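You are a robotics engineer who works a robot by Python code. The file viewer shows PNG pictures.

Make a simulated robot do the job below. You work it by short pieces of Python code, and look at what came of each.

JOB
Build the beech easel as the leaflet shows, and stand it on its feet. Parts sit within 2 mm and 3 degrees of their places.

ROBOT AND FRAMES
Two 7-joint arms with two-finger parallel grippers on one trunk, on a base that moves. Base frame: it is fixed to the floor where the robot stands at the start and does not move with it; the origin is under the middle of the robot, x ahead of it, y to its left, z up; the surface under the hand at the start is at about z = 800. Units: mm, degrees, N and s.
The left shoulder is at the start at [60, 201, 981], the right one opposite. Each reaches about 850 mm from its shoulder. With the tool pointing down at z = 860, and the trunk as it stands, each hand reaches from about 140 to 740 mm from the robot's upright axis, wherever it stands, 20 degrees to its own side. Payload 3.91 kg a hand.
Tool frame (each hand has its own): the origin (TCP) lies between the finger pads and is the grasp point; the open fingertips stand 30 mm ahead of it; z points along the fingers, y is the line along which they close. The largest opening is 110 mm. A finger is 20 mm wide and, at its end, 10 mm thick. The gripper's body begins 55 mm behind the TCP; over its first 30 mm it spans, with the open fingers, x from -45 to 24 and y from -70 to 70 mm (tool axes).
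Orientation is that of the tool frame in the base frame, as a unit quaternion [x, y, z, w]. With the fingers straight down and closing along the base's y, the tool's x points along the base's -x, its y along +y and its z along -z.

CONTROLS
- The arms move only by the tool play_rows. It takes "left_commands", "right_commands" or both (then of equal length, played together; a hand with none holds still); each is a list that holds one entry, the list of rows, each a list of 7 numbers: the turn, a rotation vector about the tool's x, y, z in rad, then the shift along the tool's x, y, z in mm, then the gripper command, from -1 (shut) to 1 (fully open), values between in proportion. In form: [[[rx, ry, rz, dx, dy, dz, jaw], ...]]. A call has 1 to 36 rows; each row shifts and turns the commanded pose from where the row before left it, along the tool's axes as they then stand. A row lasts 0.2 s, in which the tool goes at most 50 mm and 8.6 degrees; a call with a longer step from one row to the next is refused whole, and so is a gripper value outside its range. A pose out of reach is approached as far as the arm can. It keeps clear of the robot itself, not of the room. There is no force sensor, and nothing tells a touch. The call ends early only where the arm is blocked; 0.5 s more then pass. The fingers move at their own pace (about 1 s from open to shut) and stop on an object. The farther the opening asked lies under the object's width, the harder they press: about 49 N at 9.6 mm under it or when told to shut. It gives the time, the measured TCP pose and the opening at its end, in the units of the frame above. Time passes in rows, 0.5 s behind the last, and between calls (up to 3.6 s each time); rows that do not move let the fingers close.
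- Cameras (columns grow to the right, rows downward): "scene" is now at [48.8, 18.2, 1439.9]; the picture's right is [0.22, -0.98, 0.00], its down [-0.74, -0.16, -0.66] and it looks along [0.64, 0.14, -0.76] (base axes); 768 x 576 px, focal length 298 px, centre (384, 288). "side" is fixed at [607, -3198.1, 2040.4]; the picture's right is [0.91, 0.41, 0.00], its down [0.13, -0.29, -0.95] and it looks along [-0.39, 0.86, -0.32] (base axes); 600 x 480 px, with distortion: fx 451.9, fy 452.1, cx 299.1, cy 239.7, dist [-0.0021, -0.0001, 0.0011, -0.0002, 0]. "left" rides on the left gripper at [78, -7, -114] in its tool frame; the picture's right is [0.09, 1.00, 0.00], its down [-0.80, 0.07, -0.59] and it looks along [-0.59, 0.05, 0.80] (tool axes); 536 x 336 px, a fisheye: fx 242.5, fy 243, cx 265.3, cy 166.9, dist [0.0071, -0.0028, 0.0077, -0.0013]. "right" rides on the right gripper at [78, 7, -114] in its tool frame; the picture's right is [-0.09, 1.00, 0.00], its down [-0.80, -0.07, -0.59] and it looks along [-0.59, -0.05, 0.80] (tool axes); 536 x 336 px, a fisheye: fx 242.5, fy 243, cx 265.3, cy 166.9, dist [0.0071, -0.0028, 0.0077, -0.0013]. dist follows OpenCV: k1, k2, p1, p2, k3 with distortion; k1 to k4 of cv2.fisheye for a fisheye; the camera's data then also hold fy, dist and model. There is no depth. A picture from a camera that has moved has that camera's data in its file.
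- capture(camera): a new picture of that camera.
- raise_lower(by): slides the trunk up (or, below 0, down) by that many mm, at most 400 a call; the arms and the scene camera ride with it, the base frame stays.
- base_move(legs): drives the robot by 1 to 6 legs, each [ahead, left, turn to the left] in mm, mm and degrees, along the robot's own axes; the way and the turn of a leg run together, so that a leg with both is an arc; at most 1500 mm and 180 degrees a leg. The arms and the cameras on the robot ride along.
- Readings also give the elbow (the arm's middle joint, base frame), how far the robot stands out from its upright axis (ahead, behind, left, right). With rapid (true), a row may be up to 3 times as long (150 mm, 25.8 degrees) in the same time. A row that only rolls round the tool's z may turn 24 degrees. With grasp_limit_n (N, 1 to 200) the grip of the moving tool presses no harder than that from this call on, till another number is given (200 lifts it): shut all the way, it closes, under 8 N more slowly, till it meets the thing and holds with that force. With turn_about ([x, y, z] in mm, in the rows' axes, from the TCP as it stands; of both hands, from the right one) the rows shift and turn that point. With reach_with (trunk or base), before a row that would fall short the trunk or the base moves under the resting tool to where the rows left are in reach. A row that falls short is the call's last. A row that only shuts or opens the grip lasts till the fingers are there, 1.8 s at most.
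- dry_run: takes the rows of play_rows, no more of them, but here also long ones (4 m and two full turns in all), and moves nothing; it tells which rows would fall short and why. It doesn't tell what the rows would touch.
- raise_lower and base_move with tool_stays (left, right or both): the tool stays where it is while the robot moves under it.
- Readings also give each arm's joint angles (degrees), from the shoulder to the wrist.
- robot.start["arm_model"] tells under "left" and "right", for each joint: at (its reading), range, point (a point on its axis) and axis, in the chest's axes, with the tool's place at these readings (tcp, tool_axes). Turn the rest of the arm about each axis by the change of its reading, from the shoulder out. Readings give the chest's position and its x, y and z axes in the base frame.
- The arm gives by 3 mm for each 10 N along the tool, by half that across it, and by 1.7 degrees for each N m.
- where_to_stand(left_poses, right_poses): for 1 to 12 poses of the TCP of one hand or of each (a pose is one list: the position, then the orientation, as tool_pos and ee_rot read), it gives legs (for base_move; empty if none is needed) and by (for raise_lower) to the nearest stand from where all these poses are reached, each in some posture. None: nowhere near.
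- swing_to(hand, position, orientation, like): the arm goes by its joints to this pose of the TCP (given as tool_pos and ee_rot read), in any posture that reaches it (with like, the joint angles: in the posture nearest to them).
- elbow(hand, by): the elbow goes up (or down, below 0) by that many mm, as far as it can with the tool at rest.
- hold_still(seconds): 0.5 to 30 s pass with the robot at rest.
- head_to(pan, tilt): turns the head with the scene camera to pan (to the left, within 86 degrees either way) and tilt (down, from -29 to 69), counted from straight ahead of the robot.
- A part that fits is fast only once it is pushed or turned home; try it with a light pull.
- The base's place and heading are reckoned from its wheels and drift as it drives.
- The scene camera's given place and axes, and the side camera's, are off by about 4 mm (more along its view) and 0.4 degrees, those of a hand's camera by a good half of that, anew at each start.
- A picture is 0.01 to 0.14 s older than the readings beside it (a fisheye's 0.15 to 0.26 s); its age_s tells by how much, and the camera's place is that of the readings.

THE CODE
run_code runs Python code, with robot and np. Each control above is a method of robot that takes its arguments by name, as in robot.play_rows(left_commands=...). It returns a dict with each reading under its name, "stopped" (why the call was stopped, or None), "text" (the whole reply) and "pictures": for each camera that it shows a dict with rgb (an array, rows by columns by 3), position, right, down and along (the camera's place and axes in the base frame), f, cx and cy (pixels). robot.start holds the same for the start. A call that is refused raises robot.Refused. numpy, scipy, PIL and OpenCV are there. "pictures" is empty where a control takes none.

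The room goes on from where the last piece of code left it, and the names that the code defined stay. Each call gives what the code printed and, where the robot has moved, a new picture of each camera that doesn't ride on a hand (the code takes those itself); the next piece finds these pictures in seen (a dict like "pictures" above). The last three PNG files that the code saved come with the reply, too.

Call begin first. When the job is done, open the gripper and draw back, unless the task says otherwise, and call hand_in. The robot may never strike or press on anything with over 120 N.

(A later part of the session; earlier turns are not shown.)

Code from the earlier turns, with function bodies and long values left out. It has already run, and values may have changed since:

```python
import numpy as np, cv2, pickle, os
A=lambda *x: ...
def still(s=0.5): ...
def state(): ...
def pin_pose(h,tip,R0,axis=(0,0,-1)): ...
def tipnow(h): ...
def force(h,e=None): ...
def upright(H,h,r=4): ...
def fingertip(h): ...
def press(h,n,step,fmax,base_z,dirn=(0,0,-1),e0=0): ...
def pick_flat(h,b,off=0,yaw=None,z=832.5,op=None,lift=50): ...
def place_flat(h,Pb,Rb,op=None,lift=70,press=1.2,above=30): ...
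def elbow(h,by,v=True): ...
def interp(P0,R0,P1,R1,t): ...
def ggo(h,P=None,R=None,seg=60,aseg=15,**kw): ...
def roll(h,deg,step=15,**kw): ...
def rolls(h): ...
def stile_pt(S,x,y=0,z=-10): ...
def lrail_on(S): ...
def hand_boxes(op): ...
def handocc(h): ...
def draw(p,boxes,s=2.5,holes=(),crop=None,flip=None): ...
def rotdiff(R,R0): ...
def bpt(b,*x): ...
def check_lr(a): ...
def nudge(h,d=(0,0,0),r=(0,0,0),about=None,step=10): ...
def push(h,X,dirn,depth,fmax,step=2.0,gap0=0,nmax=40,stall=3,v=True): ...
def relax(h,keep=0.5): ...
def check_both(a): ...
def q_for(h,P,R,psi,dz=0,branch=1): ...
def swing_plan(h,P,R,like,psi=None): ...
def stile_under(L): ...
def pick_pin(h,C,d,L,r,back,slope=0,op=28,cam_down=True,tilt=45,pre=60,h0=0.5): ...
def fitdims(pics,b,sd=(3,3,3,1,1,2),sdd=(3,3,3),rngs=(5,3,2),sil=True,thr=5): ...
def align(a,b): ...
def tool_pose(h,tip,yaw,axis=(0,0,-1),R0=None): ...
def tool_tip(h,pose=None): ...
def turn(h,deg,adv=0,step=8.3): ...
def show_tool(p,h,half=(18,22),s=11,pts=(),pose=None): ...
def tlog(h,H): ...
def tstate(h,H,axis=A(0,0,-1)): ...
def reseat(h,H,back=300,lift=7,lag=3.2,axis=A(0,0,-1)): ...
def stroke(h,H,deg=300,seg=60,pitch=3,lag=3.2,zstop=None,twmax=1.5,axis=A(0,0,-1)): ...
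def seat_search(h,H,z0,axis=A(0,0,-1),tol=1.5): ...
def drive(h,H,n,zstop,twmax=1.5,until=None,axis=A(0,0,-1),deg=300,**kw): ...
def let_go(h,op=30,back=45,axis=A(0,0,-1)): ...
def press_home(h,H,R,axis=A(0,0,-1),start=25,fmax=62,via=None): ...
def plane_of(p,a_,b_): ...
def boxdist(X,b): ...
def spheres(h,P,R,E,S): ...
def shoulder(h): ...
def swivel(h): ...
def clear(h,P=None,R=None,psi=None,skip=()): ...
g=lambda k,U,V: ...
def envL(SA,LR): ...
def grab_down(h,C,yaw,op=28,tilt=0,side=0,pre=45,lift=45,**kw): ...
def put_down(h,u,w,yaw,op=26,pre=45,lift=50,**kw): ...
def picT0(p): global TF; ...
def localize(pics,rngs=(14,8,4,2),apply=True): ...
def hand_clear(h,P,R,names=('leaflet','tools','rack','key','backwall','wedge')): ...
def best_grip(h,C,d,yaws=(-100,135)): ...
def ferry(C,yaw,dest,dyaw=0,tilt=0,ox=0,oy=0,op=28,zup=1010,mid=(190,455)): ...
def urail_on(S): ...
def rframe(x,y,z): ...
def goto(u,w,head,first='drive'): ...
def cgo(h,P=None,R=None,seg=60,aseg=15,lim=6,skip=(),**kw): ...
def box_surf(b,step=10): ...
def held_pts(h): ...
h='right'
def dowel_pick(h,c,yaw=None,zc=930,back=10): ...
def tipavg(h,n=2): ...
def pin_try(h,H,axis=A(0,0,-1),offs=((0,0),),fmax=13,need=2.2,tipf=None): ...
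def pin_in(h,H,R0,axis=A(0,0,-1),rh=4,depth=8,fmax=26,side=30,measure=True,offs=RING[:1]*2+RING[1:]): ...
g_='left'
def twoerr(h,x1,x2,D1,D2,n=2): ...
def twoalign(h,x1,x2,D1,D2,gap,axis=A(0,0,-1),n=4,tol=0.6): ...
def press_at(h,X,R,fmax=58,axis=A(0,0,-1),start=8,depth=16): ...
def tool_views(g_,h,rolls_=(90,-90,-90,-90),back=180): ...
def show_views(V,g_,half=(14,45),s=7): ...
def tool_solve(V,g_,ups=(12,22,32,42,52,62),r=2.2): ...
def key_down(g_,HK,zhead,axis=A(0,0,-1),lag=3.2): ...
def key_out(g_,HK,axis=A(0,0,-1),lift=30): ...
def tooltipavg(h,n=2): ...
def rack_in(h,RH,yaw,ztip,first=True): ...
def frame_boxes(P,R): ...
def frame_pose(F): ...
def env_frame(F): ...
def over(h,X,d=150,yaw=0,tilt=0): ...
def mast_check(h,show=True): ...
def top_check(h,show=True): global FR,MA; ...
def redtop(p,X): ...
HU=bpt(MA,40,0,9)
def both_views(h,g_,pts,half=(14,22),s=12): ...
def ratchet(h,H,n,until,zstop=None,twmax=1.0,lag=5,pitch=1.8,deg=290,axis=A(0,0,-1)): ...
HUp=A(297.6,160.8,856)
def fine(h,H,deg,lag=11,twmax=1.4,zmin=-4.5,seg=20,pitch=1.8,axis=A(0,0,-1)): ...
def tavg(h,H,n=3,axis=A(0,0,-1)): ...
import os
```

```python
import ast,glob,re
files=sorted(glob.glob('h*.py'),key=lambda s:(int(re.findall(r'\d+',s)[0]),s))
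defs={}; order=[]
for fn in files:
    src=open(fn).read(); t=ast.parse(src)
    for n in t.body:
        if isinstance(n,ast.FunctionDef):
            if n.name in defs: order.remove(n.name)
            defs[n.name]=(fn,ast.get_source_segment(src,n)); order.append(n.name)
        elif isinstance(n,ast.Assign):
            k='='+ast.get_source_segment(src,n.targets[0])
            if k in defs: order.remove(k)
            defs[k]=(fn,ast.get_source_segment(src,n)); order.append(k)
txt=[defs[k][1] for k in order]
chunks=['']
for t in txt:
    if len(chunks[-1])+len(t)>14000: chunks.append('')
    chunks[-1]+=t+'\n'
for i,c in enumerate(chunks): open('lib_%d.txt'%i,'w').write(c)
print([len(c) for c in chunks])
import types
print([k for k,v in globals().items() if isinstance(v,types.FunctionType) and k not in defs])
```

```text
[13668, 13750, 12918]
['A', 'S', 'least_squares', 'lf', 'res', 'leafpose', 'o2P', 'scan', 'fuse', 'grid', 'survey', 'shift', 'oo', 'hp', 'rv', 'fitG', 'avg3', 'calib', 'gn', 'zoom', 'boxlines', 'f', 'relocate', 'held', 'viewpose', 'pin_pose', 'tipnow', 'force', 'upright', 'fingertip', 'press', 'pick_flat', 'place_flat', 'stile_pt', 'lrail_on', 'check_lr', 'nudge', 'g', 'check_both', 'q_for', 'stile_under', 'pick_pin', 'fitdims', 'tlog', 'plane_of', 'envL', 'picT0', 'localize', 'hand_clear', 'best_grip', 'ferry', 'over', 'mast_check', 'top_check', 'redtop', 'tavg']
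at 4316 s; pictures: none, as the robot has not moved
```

View /workdir/runs/start0/lib_0.txt

```text
     1	A=lambda *x: np.array(x[0] if len(x)==1 else x,dtype=float)
     2	def unit(v):
     3	    v=np.array(v,float); return v/np.linalg.norm(v)
     4	def ray(p,u,v):
     5	    x=(u-p['cx'])/p['f']; y=(v-p['cy'])/p.get('fy',p['f'])
     6	    if p.get('model')=='fisheye':
     7	        td=np.hypot(x,y); k=p['dist']; t=td
     8	        for _ in range(10):
     9	            t=td/(1+k[0]*t**2+k[1]*t**4+k[2]*t**6+k[3]*t**8)
    10	        s=np.sin(t)/td if td>1e-9 else 1
    11	        d=A(x*s,y*s,np.cos(t))
    12	    else: d=unit([x,y,1])
    13	    return unit(d[0]*A(p['right'])+d[1]*A(p['down'])+d[2]*A(p['along']))
    14	def proj(p,P):
    15	    P=np.asarray(P,float); D=P-A(p['position'])
    16	    x=D@A(p['right']); y=D@A(p['down']); z=D@A(p['along'])
    17	    if p.get('model')=='fisheye':
    18	        r=np.hypot(x,y)+1e-12; t=np.arctan2(r,z); k=p['dist']
    19	        td=t*(1+k[0]*t**2+k[1]*t**4+k[2]*t**6+k[3]*t**8)
    20	        return np.stack([p['cx']+p['f']*td*x/r,p['cy']+p['fy']*td*y/r],-1)
    21	    return np.stack([p['cx']+p['f']*x/z,p['cy']+p.get('fy',p['f'])*y/z],-1)
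    22	def onz(p,u,v,z):
    23	    d=ray(p,u,v); o=A(p['position']); return o+d*(z-o[2])/d[2]
    24	def onplane(p,u,v,P0,n):
    25	    d=ray(p,u,v); o=A(p['position']); return o+d*((A(P0)-o)@n)/(d@n)
    26	def tri(obs):
    27	    M=np.zeros((3,3)); b=np.zeros(3)
    28	    for p,u,v in obs:
    29	        d=ray(p,u,v); Q=np.eye(3)-np.outer(d,d); M+=Q; b+=Q@A(p['position'])
    30	    X=np.linalg.solve(M,b)
    31	    return X,[np.round(proj(p,X)-A(u,v),1) for p,u,v in obs]
    32	def ortho(p,O,ex,ey,w,h,s,interp=cv2.INTER_CUBIC):
    33	    """plane picture: centre O, ex to the right, ey down; w,h in mm; s px per mm"""
    34	    W=int(w*s); H=int(h*s)
    35	    a=(np.arange(W)-W/2)/s; b=(np.arange(H)-H/2)/s
    36	    P=A(O)[None,None]+a[None,:,None]*A(ex)+b[:,None,None]*A(ey)
    37	    uv=proj(p,P).astype(np.float32)
    38	    return cv2.remap(np.ascontiguousarray(p['rgb']),uv[...,0],uv[...,1],interp)
    39	def save(img,name,s=1):
    40	    im=Image.fromarray(np.ascontiguousarray(img))
    41	    if s!=1: im=im.resize((int(im.width*s),int(im.height*s)),Image.LANCZOS)
    42	    im.save(name)
    43	def Rzy(z,y):
    44	    z=unit(z); y=A(y); y=unit(y-(y@z)*z); return np.stack([np.cross(y,z),y,z],1)
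    45	def Rzx(z,x):
    46	    z=unit(z); x=A(x); x=unit(x-(x@z)*z); return np.stack([x,np.cross(z,x),z],1)
    47	def RA(ax,deg): return Rot.from_rotvec(unit(ax)*np.radians(deg)).as_matrix()
    48	def Rdown(yaw=0): return RA([0,0,1],yaw)@np.diag([-1.,1,-1])
    49	def quat(R): return [float(x) for x in Rot.from_matrix(R).as_quat()]
    50	ST={}
    51	JAW={'left':1.0,'right':1.0}
    52	def pos(h): return A(ST[h+'_tool_pos'])
    53	def rot(h): return Rot.from_quat(ST[h+'_ee_rot']).as_matrix()
    54	def jw(mm): return float(np.clip(mm/55.-1,-1,1))
    55	def path_rows(P0,R0,wps,jaw,step,astep,n=None):
    56	    rows=[]; P,R=P0,R0
    57	    for (P1,R1) in wps:
    58	        P1=A(P1); rv=Rot.from_matrix(R.T@R1).as_rotvec()
    59	        k=n or max(1,int(np.ceil(max(np.linalg.norm(P1-P)/step,np.degrees(np.linalg.norm(rv))/astep)-1e-9)))
    60	        dR=Rot.from_rotvec(rv/k).as_matrix(); dP=(P1-P)/k
    61	        for i in range(k):
    62	            rows.append([float(x) for x in (*(rv/k),*(R.T@dP),jaw)]); R=R@dR
    63	        P=P1
    64	    return rows
    65	def err(h,P,R):
    66	    return pos(h)-A(P), np.degrees(Rot.from_matrix(rot(h)@R.T).as_rotvec())
    67	def dry(h,P,R,via=()):
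    68	    rows=path_rows(pos(h),rot(h),list(via)+[(P,R)],JAW[h],100,15)
    69	    r=robot.dry_run(**{h+'_commands':[rows]}); print(r['text']); return r
    70	PICS={}
    71	def joints(h): return A(ST[h+'_joint angles'])
    72	CMD={}
    73	def cp(h): return CMD[h][0].copy()
    74	def cR(h): return CMD[h][1].copy()
    75	def _apply(h,rows):
    76	    P,R=CMD[h]
    77	    for r in rows:
    78	        P=P+R@A(r[3:6]); R=R@Rot.from_rotvec(r[:3]).as_matrix()
    79	    CMD[h]=[P,R]
    80	def rel(h,d,**kw): return move(h,cp(h)+A(d),**kw)
    81	def camR(p): return np.stack([p['right'],p['down'],p['along']],1)
    82	def _orth(M):
    83	    u,s,vt=np.linalg.svd(M); return u@vt
    84	def tcp_of(p,h):
    85	    c,Rc=CIT[h]; R=_orth(camR(p))@Rc.T
    86	    return A(p['position'])-R@c,R
    87	def play(h,rows,**kw):
    88	    r=None
    89	    for i in range(0,len(rows),36):
    90	        r=upd(robot.play_rows(**{h+'_commands':[rows[i:i+36]]},**kw))
    91	        _apply(h,rows[i:i+36])
    92	        odd=[l for l in r['text'].split('\n') if 'out of reach' in l or 'short' in l or 'blocked' in l]
    93	        if r['stopped'] or odd:
    94	            print('STOPPED',r['stopped'],odd); r['stopped']=r['stopped'] or 'short'; sync(h); break
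    95	    return r
    96	def avgpose(p):
    97	    h=p['hand']; P1,R1=tcp_of(p,h)
    98	    Ps=[P1,p['tp']]; Rs=[R1,p['tR']]
    99	    return np.mean(Ps,0),Rot.from_matrix(Rs).mean().as_matrix()
   100	def withpose(p,P,R,h=None,cal=None):
   101	    c,Rc=(cal or CAL)[h or p['hand']]; q=dict(p); q['position']=P+R@c; M=R@Rc
   102	    q['right'],q['down'],q['along']=M[:,0],M[:,1],M[:,2]; q['P']=P; q['R']=R; return q
   103	def samp(p,X,img=None):
   104	    uv=proj(p,X); g=gray(p) if img is None else img
   105	    return ndi.map_coordinates(g,[uv[...,1],uv[...,0]],order=1,mode='nearest')
   106	def basis(n):
   107	    n=unit(n); a=np.cross(n,[0,1,0]) if abs(n[1])<0.9 else np.cross(n,[1,0,0]); a=unit(a); return a,np.cross(n,a)
   108	def mark(im,pts,col=(0,255,0),k=4):
   109	    im=Image.fromarray(np.ascontiguousarray(im)); d=ImageDraw.Draw(im)
   110	    for u,v in pts: d.line([u-k,v,u+k,v],fill=col); d.line([u,v-k,u,v+k],fill=col)
   111	    return np.array(im)
   112	def tile(ims,n):
   113	    H=max(i.shape[0] for i in ims); W=max(i.shape[1] for i in ims)
   114	    out=np.zeros((H*((len(ims)+n-1)//n),W*min(n,len(ims)),3),np.uint8)
   115	    for k,i in enumerate(ims): out[k//n*H:k//n*H+i.shape[0],k%n*W:k%n*W+i.shape[1]]=i
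   116	    return out
   117	def Rt(yaw,tilt,side=0):
   118	    return RA([0,0,1],yaw)@RA([0,1,0],-tilt)@RA([1,0,0],side)@Rdown(0)
   119	def reach(h,P,R,via=()):
   120	    rows=path_rows(cp(h),cR(h),list(via)+[(P,R)],JAW[h],100,15)
   121	    t=robot.dry_run(**{h+'_commands':[rows]})['text']
   122	    return t.startswith('every row is in reach'),t
   123	def still(s=0.5): return upd(robot.hold_still(seconds=s))
   124	def gray(p):
   125	    if 'g2' not in p: p['g2']=p['rgb'].astype(np.float32)@np.float32([.55,.35,.10])
   126	    return p['g2']
   127	def find_hole(p,C,r,n=(0,0,1),search=5,sign=1):
   128	    a,b=basis(n); C=A(C); th=np.linspace(0,2*np.pi,32,endpoint=False); dirs=np.cos(th)[:,None]*a+np.sin(th)[:,None]*b
   129	    g=np.arange(-search,search+.01,0.5); G=(g[:,None,None]*a+g[None,:,None]*b).reshape(-1,3)
   130	    w=max(1.0,r*0.25)
   131	    d=sign*np.log((samp(p,C+G[:,None]+dirs*(r+w))+10)/(samp(p,C+G[:,None]+dirs*(r-w))+10))
   132	    sc=np.sign(d)*np.sqrt(np.abs(d)); i=sc.mean(1).argmax(); C=C+G[i]; q=sc.mean(1)[i]; rr=r
   133	    for it in range(3):
   134	        t=np.arange(-1.5,1.51,0.15)+rr
   135	        pr=sign*(samp(p,C+dirs[:,None]*(t[None,:,None]+.5))-samp(p,C+dirs[:,None]*(t[None,:,None]-.5)))
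   136	        ww=np.maximum(pr-0.6*pr.max(1,keepdims=True),0)+1e-9; e=(ww*t).sum(1)/ww.sum(1); wt=np.sqrt(np.clip(pr.max(1),1e-3,12))
   137	        M=np.c_[np.cos(th),np.sin(th),np.ones(32)]; w2=wt.copy()
   138	        for k in range(3):
   139	            x=np.linalg.lstsq(M*w2[:,None],e*w2,rcond=None)[0]; w2=wt/np.sqrt(1+((e-M@x)/.3)**2)
   140	        C=C+x[0]*a+x[1]*b; rr=float(np.clip(x[2],r*0.7,r*1.3))
   141	    return C,rr,q
   142	def seg_hits(o,X,lo,hi):
   143	    d=X-o; d=np.where(np.abs(d)<1e-9,1e-9,d); t1=(lo-o)/d; t2=(hi-o)/d
   144	    tn=np.minimum(t1,t2).max(-1); tf=np.maximum(t1,t2).min(-1)
   145	    return (tn<tf)&(tn<0.995)&(tf>0)
   146	def visible(p,X,occ=()):
   147	    uv=proj(p,X); H,W=p['rgb'].shape[:2]
   148	    ok=(uv[:,0]>3)&(uv[:,0]<W-4)&(uv[:,1]>3)&(uv[:,1]<H-4)&((X-p['position'])@p['along']>0)
   149	    if p.get('model')=='fisheye':
   150	        ok&=np.hypot(uv[:,0]-p['cx'],uv[:,1]-p['cy'])<258
   151	        P,R=p['P'],p['R']; o=R.T@(p['position']-P); Xt=(X-P)@R
   152	        for lo,hi in hand_boxes(p.get('op',110)): ok&=~seg_hits(o,Xt,lo,hi)
   153	    for (P,R,lo,hi) in occ: ok&=~seg_hits(R.T@(p['position']-P),(X-P)@R,A(lo),A(hi))
   154	    return ok
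   155	def box_pts(cam,lo,hi,step=8,skipz=False):
   156	    """points on the edges of a box seen from cam (box frame): point, direction, silhouette flag"""
   157	    out=[]
   158	    for k in range(3):
   159	        i,j=(k+1)%3,(k+2)%3
   160	        for si in(0,1):
   161	            for sj in(0,1):
   162	                vi=(cam[i]>hi[i]) if si else (cam[i]<lo[i]); vj=(cam[j]>hi[j]) if sj else (cam[j]<lo[j])
   163	                if not(vi or vj): continue
   164	                if skipz and ((i==2 and not si) or (j==2 and not sj)): continue
   165	                n=max(2,int((hi[k]-lo[k]-6)/step)+1)
   166	                for t in np.linspace(lo[k]+3,hi[k]-3,n):
   167	                    X=np.zeros(3); X[k]=t; X[i]=hi[i] if si else lo[i]; X[j]=hi[j] if sj else lo[j]
   168	                    d=np.zeros(3); d[k]=1
   169	                    # skip edges of faces seen almost edge-on
   170	                    gi=abs(cam[i]-X[i])/np.linalg.norm(cam-X); gj=abs(cam[j]-X[j])/np.linalg.norm(cam-X)
   171	                    if (vi and gi<0.12) or (vj and gj<0.12): continue
   172	                    out.append(np.r_[X,d,vi!=vj])
   173	    return np.array(out).reshape(-1,7)
   174	def edge_search(p,X,Dv,rng=4,thr=5):
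   175	    uv=proj(p,X); t=proj(p,X+Dv)-uv; t/=np.linalg.norm(t,axis=1,keepdims=True)+1e-9; n=np.c_[-t[:,1],t[:,0]]
   176	    s=np.arange(-rng-1,rng+1.01,0.25)
   177	    Q=uv[:,None,None]+n[:,None,None]*s[None,:,None,None]+t[:,None,None]*A(-1.5,0,1.5)[None,None,:,None]
   178	    if 'f32' not in p: p['f32']=p['rgb'].astype(np.float32)
   179	    pr=cv2.remap(p['f32'],Q[...,0].reshape(len(X),-1).astype(np.float32),Q[...,1].reshape(len(X),-1).astype(np.float32),cv2.INTER_LINEAR).reshape(len(X),len(s),3,3).mean(2)
   180	    g=np.linalg.norm(pr[:,8:]-pr[:,:-8],axis=2)/1.7; ss=s[4:-4]
   181	    gw=g*np.exp(-0.5*(ss/(rng*1.2))**2); i=gw.argmax(1); m=g[np.arange(len(X)),i]
   182	    w=np.maximum(g-0.7*m[:,None],0)*(np.abs(ss[None]-ss[i][:,None])<1.6)+1e-12
   183	    e=(w*ss).sum(1)/w.sum(1); ok=(m>thr)&(i>0)&(i<len(ss)-1)
   184	    return uv+n*e[:,None],n,ok
   185	HIST={'left':[],'right':[]}
   186	def sync(h):
   187	    P,R=true(h); CMD[h]=[(P+pos(h))/2,Rot.from_matrix([R,rot(h)]).mean().as_matrix()]; HIST[h]=[]
   188	def rebase(h,n=8):
   189	    """shift my copy of the commanded pose onto the recent free-air readings"""
   190	    H=HIST[h][-n:]
   191	    if len(H)<2: return
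   192	    G=Rot.from_matrix([Rm@Rc.T for Pc,Rc,Pm,Rm in H]).mean().as_matrix(); P0=cp(h)
   193	    t=np.mean([Pm-(P0+G@(Pc-P0)) for Pc,Rc,Pm,Rm in H],0)
   194	    f=lambda P:P0+G@(P-P0)+t
   195	    HIST[h]=[(f(Pc),G@Rc,Pm,Rm) for Pc,Rc,Pm,Rm in H]; CMD[h]=[f(P0),G@cR(h)]
   196	def note_free(h,P=None,R=None):
   197	    P=pos(h) if P is None else P; R=rot(h) if R is None else R
   198	    HIST[h].append((cp(h),cR(h),P,R))
   199	def move(h,P=None,R=None,step=35,astep=7,via=(),v=False,free=True,**kw):
   200	    P=cp(h) if P is None else A(P); R=cR(h) if R is None else R
   201	    if free: rebase(h)
   202	    rows=path_rows(cp(h),cR(h),list(via)+[(P,R)],JAW[h],step,astep)
   203	    r=play(h,rows,**kw)
   204	    if r['stopped']: raise RuntimeError('move stopped: %s at %s'%(r['stopped'],pos(h)))
   205	    e=err(h,P,R)
   206	    if free: note_free(h)
   207	    if v or np.linalg.norm(e[0])>3.5: print(h,'cmd',P,'err',e[0],e[1],'open',ST[h+'_opening'])
   208	    return r
   209	def meas(h):
   210	    P,R=true(h); return (P+pos(h))/2,Rot.from_matrix([R,rot(h)]).mean().as_matrix()
   211	def look(c,name=None,**kw):
   212	    still(); return cap(c,name,**kw)
   213	def after_base():
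   214	    for h in('left','right'): sync(h)
   215	def base(legs,**kw):
   216	    r=upd(robot.base_move(legs=[[float(x) for x in l] for l in legs],**kw)); still(); after_base()
   217	    print('base',ST['robot x, y, heading'],r['stopped'],ST['stands out']); return r
   218	def trunk(by,**kw):
   219	    r=upd(robot.raise_lower(by=float(by),**kw)); still(); after_base(); print('chest',ST['chest position'],r['stopped']); return r
   220	def zray(k,U,V):
   221	    p,Xc,ex,ey,s,W,H=ZM[k]; X=Xc+ex*(U-W/2)/s+ey*(V-H/2)/s; return (p,*proj(p,X))
   222	def topview(p,c,w,h,s,z=820,gridmm=50):
   223	    im=Image.fromarray(ortho(p,A(c[0],c[1],z),(0,-1,0),(-1,0,0),w,h,s)); d=ImageDraw.Draw(im)
   224	    if gridmm:
   225	        ys=np.arange(np.ceil((c[1]-w/2)/gridmm)*gridmm,c[1]+w/2,gridmm); xs=np.arange(np.ceil((c[0]-h/2)/gridmm)*gridmm,c[0]+h/2,gridmm)
   226	        for y in ys:
   227	            U=(c[1]-y+w/2)*s; d.text((U-8,0),str(int(y)),fill=(0,255,255))
   228	            for x in xs:
   229	                V=(c[0]-x+h/2)*s; d.line([U-2,V,U+2,V],fill=(0,255,255)); d.line([U,V-2,U,V+2],fill=(0,255,255))
   230	        for x in xs: d.text((2,(c[0]-x+h/2)*s-5),str(int(x)),fill=(0,255,255))
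   231	    return np.array(im)
   232	def raw(p,s=2.5): 
   233	    im=Image.fromarray(np.ascontiguousarray(p['rgb'][:200][::-1,::-1])); return np.array(im.resize((int(im.width*s),int(im.height*s)),Image.BICUBIC))
   234	def rawuv(U,V,s=2.5): return 535.5-U/s,199.5-V/s
   235	AM=robot.start['arm_model']
   236	def _rot(a,t):
   237	    K=np.array([[0,-a[2],a[1]],[a[2],0,-a[0]],[-a[1],a[0],0]]); return np.eye(3)+np.sin(t)*K+(1-np.cos(t))*K@K
   238	def chest(): return A(ST['chest position']),_orth(A(ST['chest axes']).T)
   239	ARM={h:Arm(h) for h in('left','right')}
   240	def ikrep(h,P,R,ch=None,n=1,psis=range(-20,91,10)):
   241	    L=[t for t in ARM[h].ik(P,R,ch,psis) if abs(t[2][2])<100]
   242	    if not L: return h+' none'
   243	    return ' | '.join('%s m%.0f psi%d %s el%s'%(h[0],t[0],t[1],np.round(t[2]).astype(int),np.round(t[3]).astype(int)) for t in L[:n])
   244	TY=4.7
   245	EU=RA([0,0,1],TY)@A(1,0,0)
   246	EW=RA([0,0,1],TY)@A(0,1,0)
   247	EZ=A(0,0,1)
   248	TF={'R':RA([0,0,1],4.7),'O':A(391,-363,0)}
   249	def toT(P): return TF['R'].T@(A(P)-TF['O'])
   250	def frT(P): return TF['R']@A(P)+TF['O']
   251	RAWST={}
   252	def upd(r):
   253	    for k,v in r.items():
   254	        if k!='pictures': RAWST[k]=v
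   255	    ST.update(RAWST)
   256	    for h in('left','right'):
   257	        ST[h+'_tool_pos']=toT(RAWST[h+'_tool_pos']); ST[h+'_elbow']=toT(RAWST[h+'_elbow'])
   258	        ST[h+'_ee_rot']=Rot.from_matrix(TF['R'].T@Rot.from_quat(RAWST[h+'_ee_rot']).as_matrix()).as_quat()
   259	    ST['chest position']=toT(RAWST['chest position']); ST['chest axes']=A(RAWST['chest axes'])@TF['R']
   260	    x,y,a=RAWST['robot x, y, heading']; ST['robot x, y, heading']=np.r_[toT([x,y,0])[:2],a-np.degrees(np.arctan2(TF['R'][1,0],TF['R'][0,0]))]
   261	    return r
   262	def picT(p):
   263	    q=dict(p); q['position']=toT(p['position'])
   264	    for k in('right','down','along'): q[k]=TF['R'].T@A(p[k])
   265	    if 'P' in q: q['P']=toT(p['P']); q['R']=TF['R'].T@p['R']
   266	    return q
   267	def getpic(c): return picT(robot.capture(camera=c)['pictures'][c])
   268	def true(h): return tcp_of(getpic(h),h)
   269	
```

View /workdir/runs/start0/lib_1.txt

```text
     1	def cap(c,name=None,free=True):
     2	    p=getpic(c)
     3	    if c in('left','right'):
     4	        p.update(tp=pos(c),tR=rot(c),cp=cp(c),cR=cR(c),hand=c,op=ST[c+'_opening'])
     5	        P,R=avgpose(p); p['avg']=(P,R)
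     6	        if free and np.linalg.norm(P-cp(c))<2.5 and len(HIST[c])>3:
     7	            P=P*.7+cp(c)*.3
     8	        p=withpose(p,P,R)
     9	    if name: PICS[name]=p
    10	    return p
    11	def swing(h,P,R,like=None):
    12	    kw={} if like is None else dict(like=[float(x) for x in like])
    13	    r=upd(robot.swing_to(hand=h,position=[float(x) for x in frT(P)],orientation=quat(TF['R']@R),**kw)); still(); sync(h)
    14	    e=err(h,P,R); print(h,'swung',pos(h),'err',e[0],'joints',joints(h),r['stopped']); return r
    15	def state():
    16	    for h in('left','right'): print(h,pos(h),'z',rot(h)[:,2],'x',rot(h)[:,0],'op',ST[h+'_opening'],'q',joints(h),'el',ST[h+'_elbow'])
    17	    print('robot',ST['robot x, y, heading'],'chest z',ST['chest position'][2],'t',ST['time_s'])
    18	def box(P,R,dims): d=A(dims)/2; return [A(P),R,-d,d]
    19	def flat(u,w,yaw,dims,z=None): return box([u,w,800+dims[2]/2 if z is None else z],RA([0,0,1],yaw),dims)
    20	def yawof(R,k=0): return float(np.degrees(np.arctan2(R[1,k],R[0,k])))
    21	def fit(pics,boxes,sd=(5,5,.3,.1,.1,3),rngs=(6,3,2),occ=(),skipz=False,step=8,piv=None,thr=5,v=True,sil=False,axes=None):
    22	    """rigid fit of a list of boxes to edges; sd: prior (shift, turn) along axes (default bench axes)"""
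    23	    single=not isinstance(boxes[0],list)
    24	    B=[boxes] if single else boxes; piv=B[0][0] if piv is None else A(piv); ax=np.eye(3) if axes is None else axes
    25	    def T(x): Rm=rv(ax@x[3:6]); return Rm,piv-Rm@piv+ax@x[:3]
    26	    x=np.zeros(6)
    27	    for rng in rngs:
    28	        Rm,t=T(x); cur=[[Rm@b[0]+t,Rm@b[1],b[2],b[3]] for b in B]; obs=[]
    29	        for p in pics:
    30	            Xs=[];Ds=[]
    31	            for k,(P,R,lo,hi) in enumerate(cur):
    32	                E=box_pts(R.T@(p['position']-P),lo,hi,step)
    33	                if len(E)==0: continue
    34	                if sil: E=E[E[:,6]>0]
    35	                X=E[:,:3]@R.T+P; Dv=E[:,3:6]@R.T
    36	                oth=[[b[0],b[1],b[2]-1.5,b[3]+1.5] for j,b in enumerate(cur) if j!=k]
    37	                ok=visible(p,X,list(occ)+oth)
    38	                if skipz: ok&=X[:,2]>804
    39	                Xs.append(X[ok]); Ds.append(Dv[ok])
    40	            X=np.concatenate(Xs); Dv=np.concatenate(Ds)
    41	            if len(X)==0: continue
    42	            uv,n,ok=edge_search(p,X,Dv,rng,thr); obs.append((p,(X[ok]-t)@Rm,uv[ok],n[ok]))
    43	        def res(x):
    44	            Rm,t=T(x)
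    45	            return np.concatenate([((proj(p,X@Rm.T+t)-uv)*n).sum(1)/0.5 for p,X,uv,n in obs]+[x/A(sd)])
    46	        x,r,s=gn(res,x,n=3,c=1.0)
    47	    Rm,t=T(x); cur=[[Rm@b[0]+t,Rm@b[1],b[2],b[3]] for b in B]
    48	    if v: print('fit d',x,'n',len(r)-6,'med px %.2f'%(0.5*np.median(np.abs(r[:-6]))),'sd',s,'-> P',cur[0][0],'yaw %.2f'%yawof(cur[0][1]))
    49	    FIT['T']=(Rm,t)
    50	    return cur[0] if single else cur
    51	FIT={}
    52	def tobody(P,R,b): return [R.T@(b[0]-P),R.T@b[1],b[2],b[3]]
    53	def frombody(P,R,b): return [P+R@b[0],R@b[1],b[2],b[3]]
    54	def handfor(bh,Pb,Rb):
    55	    """hand pose that puts the held box bh (in the tool frame) at Pb,Rb"""
    56	    R=Rb@bh[1].T; return A(Pb)-R@bh[0],R
    57	def grip(h,mm,**kw):
    58	    JAW[h]=jw(mm); r=play(h,[[0,0,0,0,0,0,JAW[h]]],**kw); still(); print(h,'opening',ST[h+'_opening'],'err',err(h,*CMD[h])[0]); return r
    59	def go(h,P=None,R=None,via=(),**kw):
    60	    P=cp(h) if P is None else A(P); R=cR(h) if R is None else R
    61	    ok,t=reach(h,P,R,via)
    62	    if not ok: raise RuntimeError('not in reach: '+t)
    63	    return move(h,P,R,via=via,**kw)
    64	def along(h,d,**kw): return move(h,cp(h)+cR(h)[:,2]*d,**kw)
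    65	STILE=(340,56,20)
    66	LRAIL=(200,60,20)
    67	URAIL=(200,40,20)
    68	FOOT=(236,40,20)
    69	LEDGE=(300,44,20)
    70	def hold(h,b,center=True):
    71	    bh=tobody(*meas(h),b); y0=bh[0][1]
    72	    if center:
    73	        k=np.abs(bh[1][1]).argmax(); a=bh[1][:,k]*np.sign(bh[1][1,k]); cr=np.cross(a,[0,1,0])
    74	        Rm=Rot.from_rotvec(cr).as_matrix(); piv=A(0,0,20); c=piv+Rm@(bh[0]-piv); bh[1]=Rm@bh[1]
    75	        mid=(bh[2][k]+bh[3][k])/2*np.sign(bh[1][1,k]); c[1]=-mid; bh[0]=c
    76	    HELD[h]=bh; print('in hand',bh[0],'y was %.2f'%y0)
    77	def settle(h,P=None,R=None,n=2,tol=0.7):
    78	    """go to the pose in free air and take out what error the readings show"""
    79	    P=cp(h) if P is None else A(P); R=cR(h) if R is None else R
    80	    for i in range(n+1):
    81	        still(); Pm,Rm=meas(h); note_free(h,Pm,Rm); note_free(h,Pm,Rm); e=Pm-P; er=np.degrees(Rot.from_matrix(Rm@R.T).as_rotvec())
    82	        if (np.abs(e).max()<tol and np.abs(er).max()<0.25) or i==n: break
    83	        rebase(h,5); rows=path_rows(cp(h),cR(h),[(P,R)],JAW[h],20,5); play(h,rows)
    84	    return e,er
    85	def terr(h):
    86	    P,R=meas(h); return P-cp(h),np.degrees(Rot.from_matrix(R@cR(h).T).as_rotvec())
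    87	def find_dowel(p,c,w=60,z=804,s=4):
    88	    im=ortho(p,A(c[0],c[1],z),(0,-1,0),(-1,0,0),w,w,s); f=cv2.GaussianBlur(im.astype(np.float32),(0,0),1.5)
    89	    ch=(f[...,0]-0.35*f[...,2]-0.65*f[...,1])/(f.mean(2)+15); bg=np.median(ch); 
    90	    H=ch.shape[0]; yy,xx=np.mgrid[:H,:H]; near=np.hypot(yy-H/2,xx-H/2)<18*s
    91	    top=np.percentile(ch[near],96); lab,n=ndi.label(ch>(bg+top)/2)
    92	    best=None
    93	    for k in range(1,n+1):
    94	        m=lab==k
    95	        if m.sum()<100*s*s or m.sum()>500*s*s: continue
    96	        d=np.hypot(yy[m].mean()-H/2,xx[m].mean()-H/2)
    97	        if best is None or d<best[0]: best=(d,m)
    98	    m=best[1]; X=np.c_[c[0]+w/2-yy[m]/s,c[1]+w/2-xx[m]/s]; C=X.mean(0); u_,s_,vt=np.linalg.svd(X-C,full_matrices=False); d=vt[0]*np.sign(vt[0][0])
    99	    L,W=s_/np.sqrt(len(X))*np.sqrt(12); 
   100	    C=A(C[0],C[1],z); d=A(d[0],d[1],0); to=lambda P:((c[1]+w/2-P[1])*s,(c[0]+w/2-P[0])*s)
   101	    DBG.append(mark(im,[to(C),to(C+d*L/2),to(C-d*L/2)])); del DBG[:-12]
   102	    print('dowel',C,'yaw %.1f L %.1f W %.1f'%(np.degrees(np.arctan2(d[1],d[0])),L,W))
   103	    return C,d,L
   104	DBG=[]
   105	def pick_pose(C,d,back,cam_down=True,tilt=45,h0=0.5):
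   106	    """hand leaning along d; its lowest finger corner lies 'back' mm behind C, h0 over the bench"""
   107	    yaw=np.degrees(np.arctan2(d[1],d[0]))
   108	    R=Rt(yaw,tilt) if cam_down else Rt(yaw+180,-tilt)
   109	    corner=A(10 if cam_down else -10,0,30); K=A(C[0],C[1],800+h0)-A(d)*back
   110	    return K-R@corner,R
   111	def cyl_lines(p,C,d,L,r):
   112	    n=unit(np.cross(d,C-p['position'])); a=C-d*L/2; b=C+d*L/2
   113	    return [(a+n*r,b+n*r),(a-n*r,b-n*r),(a+n*r,a-n*r),(b+n*r,b-n*r)]
   114	PIN={}
   115	def pin_world(h,pose=None):
   116	    P,R=pose or meas(h); c,d,L,r=PIN[h]; return P+R@c,R@d,L,r
   117	def show_pin(p,h,half=25,s=8,pts=(),pose=None):
   118	    C,d,L,r=pin_world(h,pose or ((p['P'],p['R']) if p.get('hand')==h else None))
   119	    return zoom(p,C+d*L/4,half,s,lines=cyl_lines(p,C,d,L,r),pts=pts)
   120	def elbow(h,by,v=True):
   121	    P,R=cp(h),cR(h); r=upd(robot.elbow(hand=h,by=float(by))); still(); sync(h)
   122	    if v: print(h,'elbow',ST[h+'_elbow'])
   123	def interp(P0,R0,P1,R1,t): return P0+(P1-P0)*t,R0@Rot.from_rotvec(Rot.from_matrix(R0.T@R1).as_rotvec()*t).as_matrix()
   124	WALL=1150
   125	def ggo(h,P=None,R=None,seg=60,aseg=15,**kw):
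   126	    """like go, in short pieces, keeping the elbow off the left wall"""
   127	    P=cp(h) if P is None else A(P); R=cR(h) if R is None else R
   128	    ok,t=reach(h,P,R)
   129	    if not ok: raise RuntimeError('not in reach: '+t)
   130	    P0,R0=cp(h),cR(h); n=int(np.ceil(max(np.linalg.norm(P-P0)/seg,np.degrees(Rot.from_matrix(R0.T@R).magnitude())/aseg,1)))
   131	    for i in range(1,n+1):
   132	        move(h,*interp(P0,R0,P,R,i/n),astep=7.6,**kw)
   133	        if ST[h+'_elbow'][1]>WALL: elbow(h,50)
   134	def roll(h,deg,step=15,**kw):
   135	    n=int(np.ceil(abs(deg)/step)); r=play(h,[[0,0,float(np.radians(deg/n)),0,0,0,JAW[h]]]*n,**kw)
   136	    if r['stopped']: raise RuntimeError('roll stopped')
   137	    return r
   138	def rolls(h):
   139	    l=[x for x in ST['text'].split('\n') if x.startswith(h+' joints allow')]; return l
   140	def hand_boxes(op):
   141	    o=op/2
   142	    return [(A(-11.5,o-1,-12),A(11.5,o+11.5,31.5)),(A(-11.5,-o-11.5,-12),A(11.5,-o+1,31.5)),(A(-12,o-1,-60),A(12,o+18,1)),(A(-12,-o-18,-60),A(12,-o+1,1)),(A(-47,-72,-140),A(25.5,72,-54))]
   143	def handocc(h):
   144	    P,R=meas(h); return [(P,R,lo,hi) for lo,hi in hand_boxes(ST[h+'_opening'])]
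   145	def draw(p,boxes,s=2.5,holes=(),crop=None,flip=None):
   146	    im=Image.fromarray(p['rgb']); im=im.resize((int(im.width*s),int(im.height*s)),Image.BICUBIC); d=ImageDraw.Draw(im)
   147	    for k,(P,R,lo,hi) in enumerate(boxes):
   148	        E=box_pts(R.T@(p['position']-P),A(lo),A(hi),4)
   149	        if len(E)==0: continue
   150	        X=E[:,:3]@R.T+P; X=X[visible(p,X,[[b[0],b[1],b[2]+.3,b[3]-.3] for j,b in enumerate(boxes) if j!=k])]
   151	        for u,v in (proj(p,X)+.5)*s: d.ellipse([u-.8,v-.8,u+.8,v+.8],fill=(0,255,0))
   152	    for C in holes:
   153	        u,v=(proj(p,A(C))+.5)*s; d.line([u-4,v,u+4,v],fill=(0,255,255)); d.line([u,v-4,u,v+4],fill=(0,255,255))
   154	    a=np.array(im)
   155	    if p.get('model')=='fisheye':
   156	        a=a[:int(200*s)]
   157	        if flip is not False: a=a[::-1,::-1]
   158	    if crop: a=a[int(crop[1]*s):int(crop[3]*s),int(crop[0]*s):int(crop[2]*s)]
   159	    return a
   160	def rotdiff(R,R0): return np.degrees(Rot.from_matrix(R@R0.T).as_rotvec())
   161	def bpt(b,*x): return b[0]+b[1]@A(*x)
   162	def push(h,X,dirn,depth,fmax,step=2.0,gap0=0,nmax=40,stall=3,v=True):
   163	    """push the point X (riding with the tool) along dirn by up to depth; the give of the arm is fed forward"""
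   164	    dirn=unit(dirn); P0,R0=cp(h),cR(h); Pm0,Rm0=meas(h); xt=Rm0.T@(A(X)-Pm0); arm=R0@xt
   165	    Ct=R0@np.diag([.15,.15,.3])@R0.T
   166	    def defl(F):
   167	        th=1.7*np.cross(arm,F*dirn)/1000; dT=Ct@(F*dirn); return dT,th,(dT+np.cross(np.radians(th),arm))@dirn
   168	    c=defl(1.)[2]; s=0; got=0; F=0; log=[]; hist=[]
   169	    for i in range(nmax):
   170	        s+=step; Fn=max(0,F+(step/c*0.5 if F>6 else 0)); dT,th,ax=defl(Fn)
   171	        Pc=P0+dirn*(s-ax)+dT; Rc=rv(th)@R0
   172	        r=play(h,path_rows(cp(h),cR(h),[(Pc,Rc)],JAW[h],20,4)); still()
   173	        Pm,Rm=meas(h); D=Pm+Rm@xt-A(X); got=D@dirn; F=max(0,(s-got)/c); lat=D-dirn*got
   174	        log.append('%.1f:%dN'%(gap0-got if gap0 else got,F)); hist.append((got,F))
   175	        if r['stopped'] or F>fmax or got>=depth: break
   176	    if v: print('push',' '.join(log),'| lat',lat,'rot',rotdiff(Rm,Rm0))
   177	    PUSH.update(P0=P0,R0=R0,dirn=dirn,got=got,F=F)
   178	    return got,F
   179	PUSH={}
   180	def relax(h,keep=0.5):
   181	    play(h,path_rows(cp(h),cR(h),[(PUSH['P0']+PUSH['dirn']*(PUSH['got']+keep),PUSH['R0'])],JAW[h],5,4)); still()
   182	def swing_plan(h,P,R,like,psi=None):
   183	    L=ARM[h].ik(P,R,None,range(-40,91,5) if psi is None else [psi]); t=min(L,key=lambda t:np.abs(t[2]-A(like)).sum()); q1=t[2]; q0=joints(h); C,Rc=chest(); pts=[]
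   184	    for s in np.linspace(0,1,21):
   185	        E,W,T,Rr=ARM[h].fk(q0+(q1-q0)*s); pts.append([C+Rc@x for x in(E,W,T+Rr[:,2]*30,T+Rr@A(78,0,-114))])
   186	    pts=np.array(pts); print('to q',q1.round(),'margin %.0f'%t[0])
   187	    for k,n in enumerate(('elbow','wrist','tip','cam')): print('  ',n,pts[:,k].min(0).round(),pts[:,k].max(0).round())
   188	    return q1
   189	TOOL={}
   190	def align(a,b):
   191	    cr=np.cross(a,b); n=np.linalg.norm(cr)
   192	    return np.eye(3) if n<1e-9 else Rot.from_rotvec(cr/n*np.arctan2(n,a@b)).as_matrix()
   193	def tool_pose(h,tip,yaw,axis=(0,0,-1),R0=None):
   194	    t,ax=TOOL[h]; R=(Rt(yaw,0) if R0 is None else R0)@align(ax,A(0,0,1)); return A(tip)-R@t,R
   195	def tool_tip(h,pose=None):
   196	    P,R=pose or meas(h); return P+R@TOOL[h][0]
   197	def turn(h,deg,adv=0,step=8.3):
   198	    """turn about the held tool's own axis (clockwise seen from the hand), advancing by adv"""
   199	    t,ax=TOOL[h]; n=int(np.ceil(abs(deg)/step)); r=ax*np.radians(deg/n); d=t-Rot.from_rotvec(r).as_matrix()@t+ax*adv/n
   200	    res=play(h,[[float(x) for x in(*r,*d,JAW[h])]]*n)
   201	    if res['stopped']: raise RuntimeError('turn stopped')
   202	def show_tool(p,h,half=(18,22),s=11,pts=(),pose=None):
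   203	    P,R=pose or ((p['P'],p['R']) if p.get('hand')==h else meas(h)); t,ax=TOOL[h]; T=P+R@t; d=R@ax; n=unit(np.cross(d,T-p['position']))
   204	    return zoom(p,T,half,s,pts=[T]+list(pts),lines=[(T+n*k*3.2,T-d*40+n*k*3.2) for k in(1,-1)],up=None if p.get('hand')==h else (0,0,1))
   205	def tstate(h,H,axis=A(0,0,-1)):
   206	    P,R=meas(h); return float((tool_tip(h,(P,R))-H)@-axis),float((P-cp(h))@-axis),float(rotdiff(R,cR(h))@-axis)
   207	def reseat(h,H,back=300,lift=7,lag=3.2,axis=A(0,0,-1)):
   208	    z0,l0,tw=tstate(h,H,axis); turn(h,-max(tw,0)-0.5)
   209	    nudge(h,-axis*(l0+lift)); z1,l1,_=tstate(h,H,axis)
   210	    turn(h,-back+max(tw,0)+0.5); still()
   211	    t=tool_tip(h); off=(t-H)-axis*((t-H)@axis)
   212	    if np.linalg.norm(off)>1.0: nudge(h,-off*0.6)
   213	    nudge(h,axis*(lift-3.5),step=4); nudge(h,axis*(3.5+lag),step=2.5)
   214	    z2,l2,_=tstate(h,H,axis); return z0,z2,l2,off
   215	def stroke(h,H,deg=300,seg=60,pitch=3,lag=3.2,zstop=None,twmax=1.5,axis=A(0,0,-1)):
   216	    log=[]; done=0; z,l,tw=tstate(h,H,axis)
   217	    while done<deg-1e-6:
   218	        s=min(seg if (zstop is None or z>zstop+2.0) else 15,deg-done)
   219	        turn(h,s,adv=pitch*s/360+float(np.clip((lag-l)*0.4,-.5,.8))); still(); done+=s
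   220	        z,l,tw=tstate(h,H,axis); log.append('%.1f/%.1f'%(z,tw))
   221	        if tw>twmax: print('  ',' '.join(log),'TORQUE after',done); return done,True
   222	    print('  ',' '.join(log),'lag %.1f'%l); return done,False
   223	def seat_search(h,H,z0,axis=A(0,0,-1),tol=1.5):
   224	    a_,b_=basis(axis); P0=cp(h)
   225	    for rad in(0.9,1.6):
   226	        for k in range(6):
   227	            z,l,_=tstate(h,H,axis)
   228	            if z<z0+tol: return True
   229	            play(h,path_rows(cp(h),cR(h),[(P0+rad*(np.cos(k*1.047)*a_+np.sin(k*1.047)*b_),cR(h))],JAW[h],5,4)); still()
   230	    play(h,path_rows(cp(h),cR(h),[(P0,cR(h))],JAW[h],5,4)); still()
   231	    return tstate(h,H,axis)[0]<z0+tol
   232	def drive(h,H,n,zstop,twmax=1.5,until=None,axis=A(0,0,-1),deg=300,**kw):
   233	    for k in range(n):
   234	        z0,z2,l2,off=reseat(h,H,back=deg,axis=axis,lag=kw.get('lag',3.2)); s=''
   235	        if z2>z0+1.5: s='search '+str(seat_search(h,H,z0,axis))
   236	        print('reseat %.1f -> %.1f lag %.1f'%(z0,z2,l2),off.round(1),s)
   237	        d,tq=stroke(h,H,deg,zstop=zstop,twmax=twmax,axis=axis,**kw)
   238	        if tq: return d
   239	        if until is not None and tstate(h,H,axis)[0]<until: return None
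   240	def let_go(h,op=30,back=45,axis=A(0,0,-1)):
   241	    grip(h,op); move(h,cp(h)-A(axis)*back*0.7-cR(h)[:,2]*back*0.5,free=False,step=20)
   242	
```

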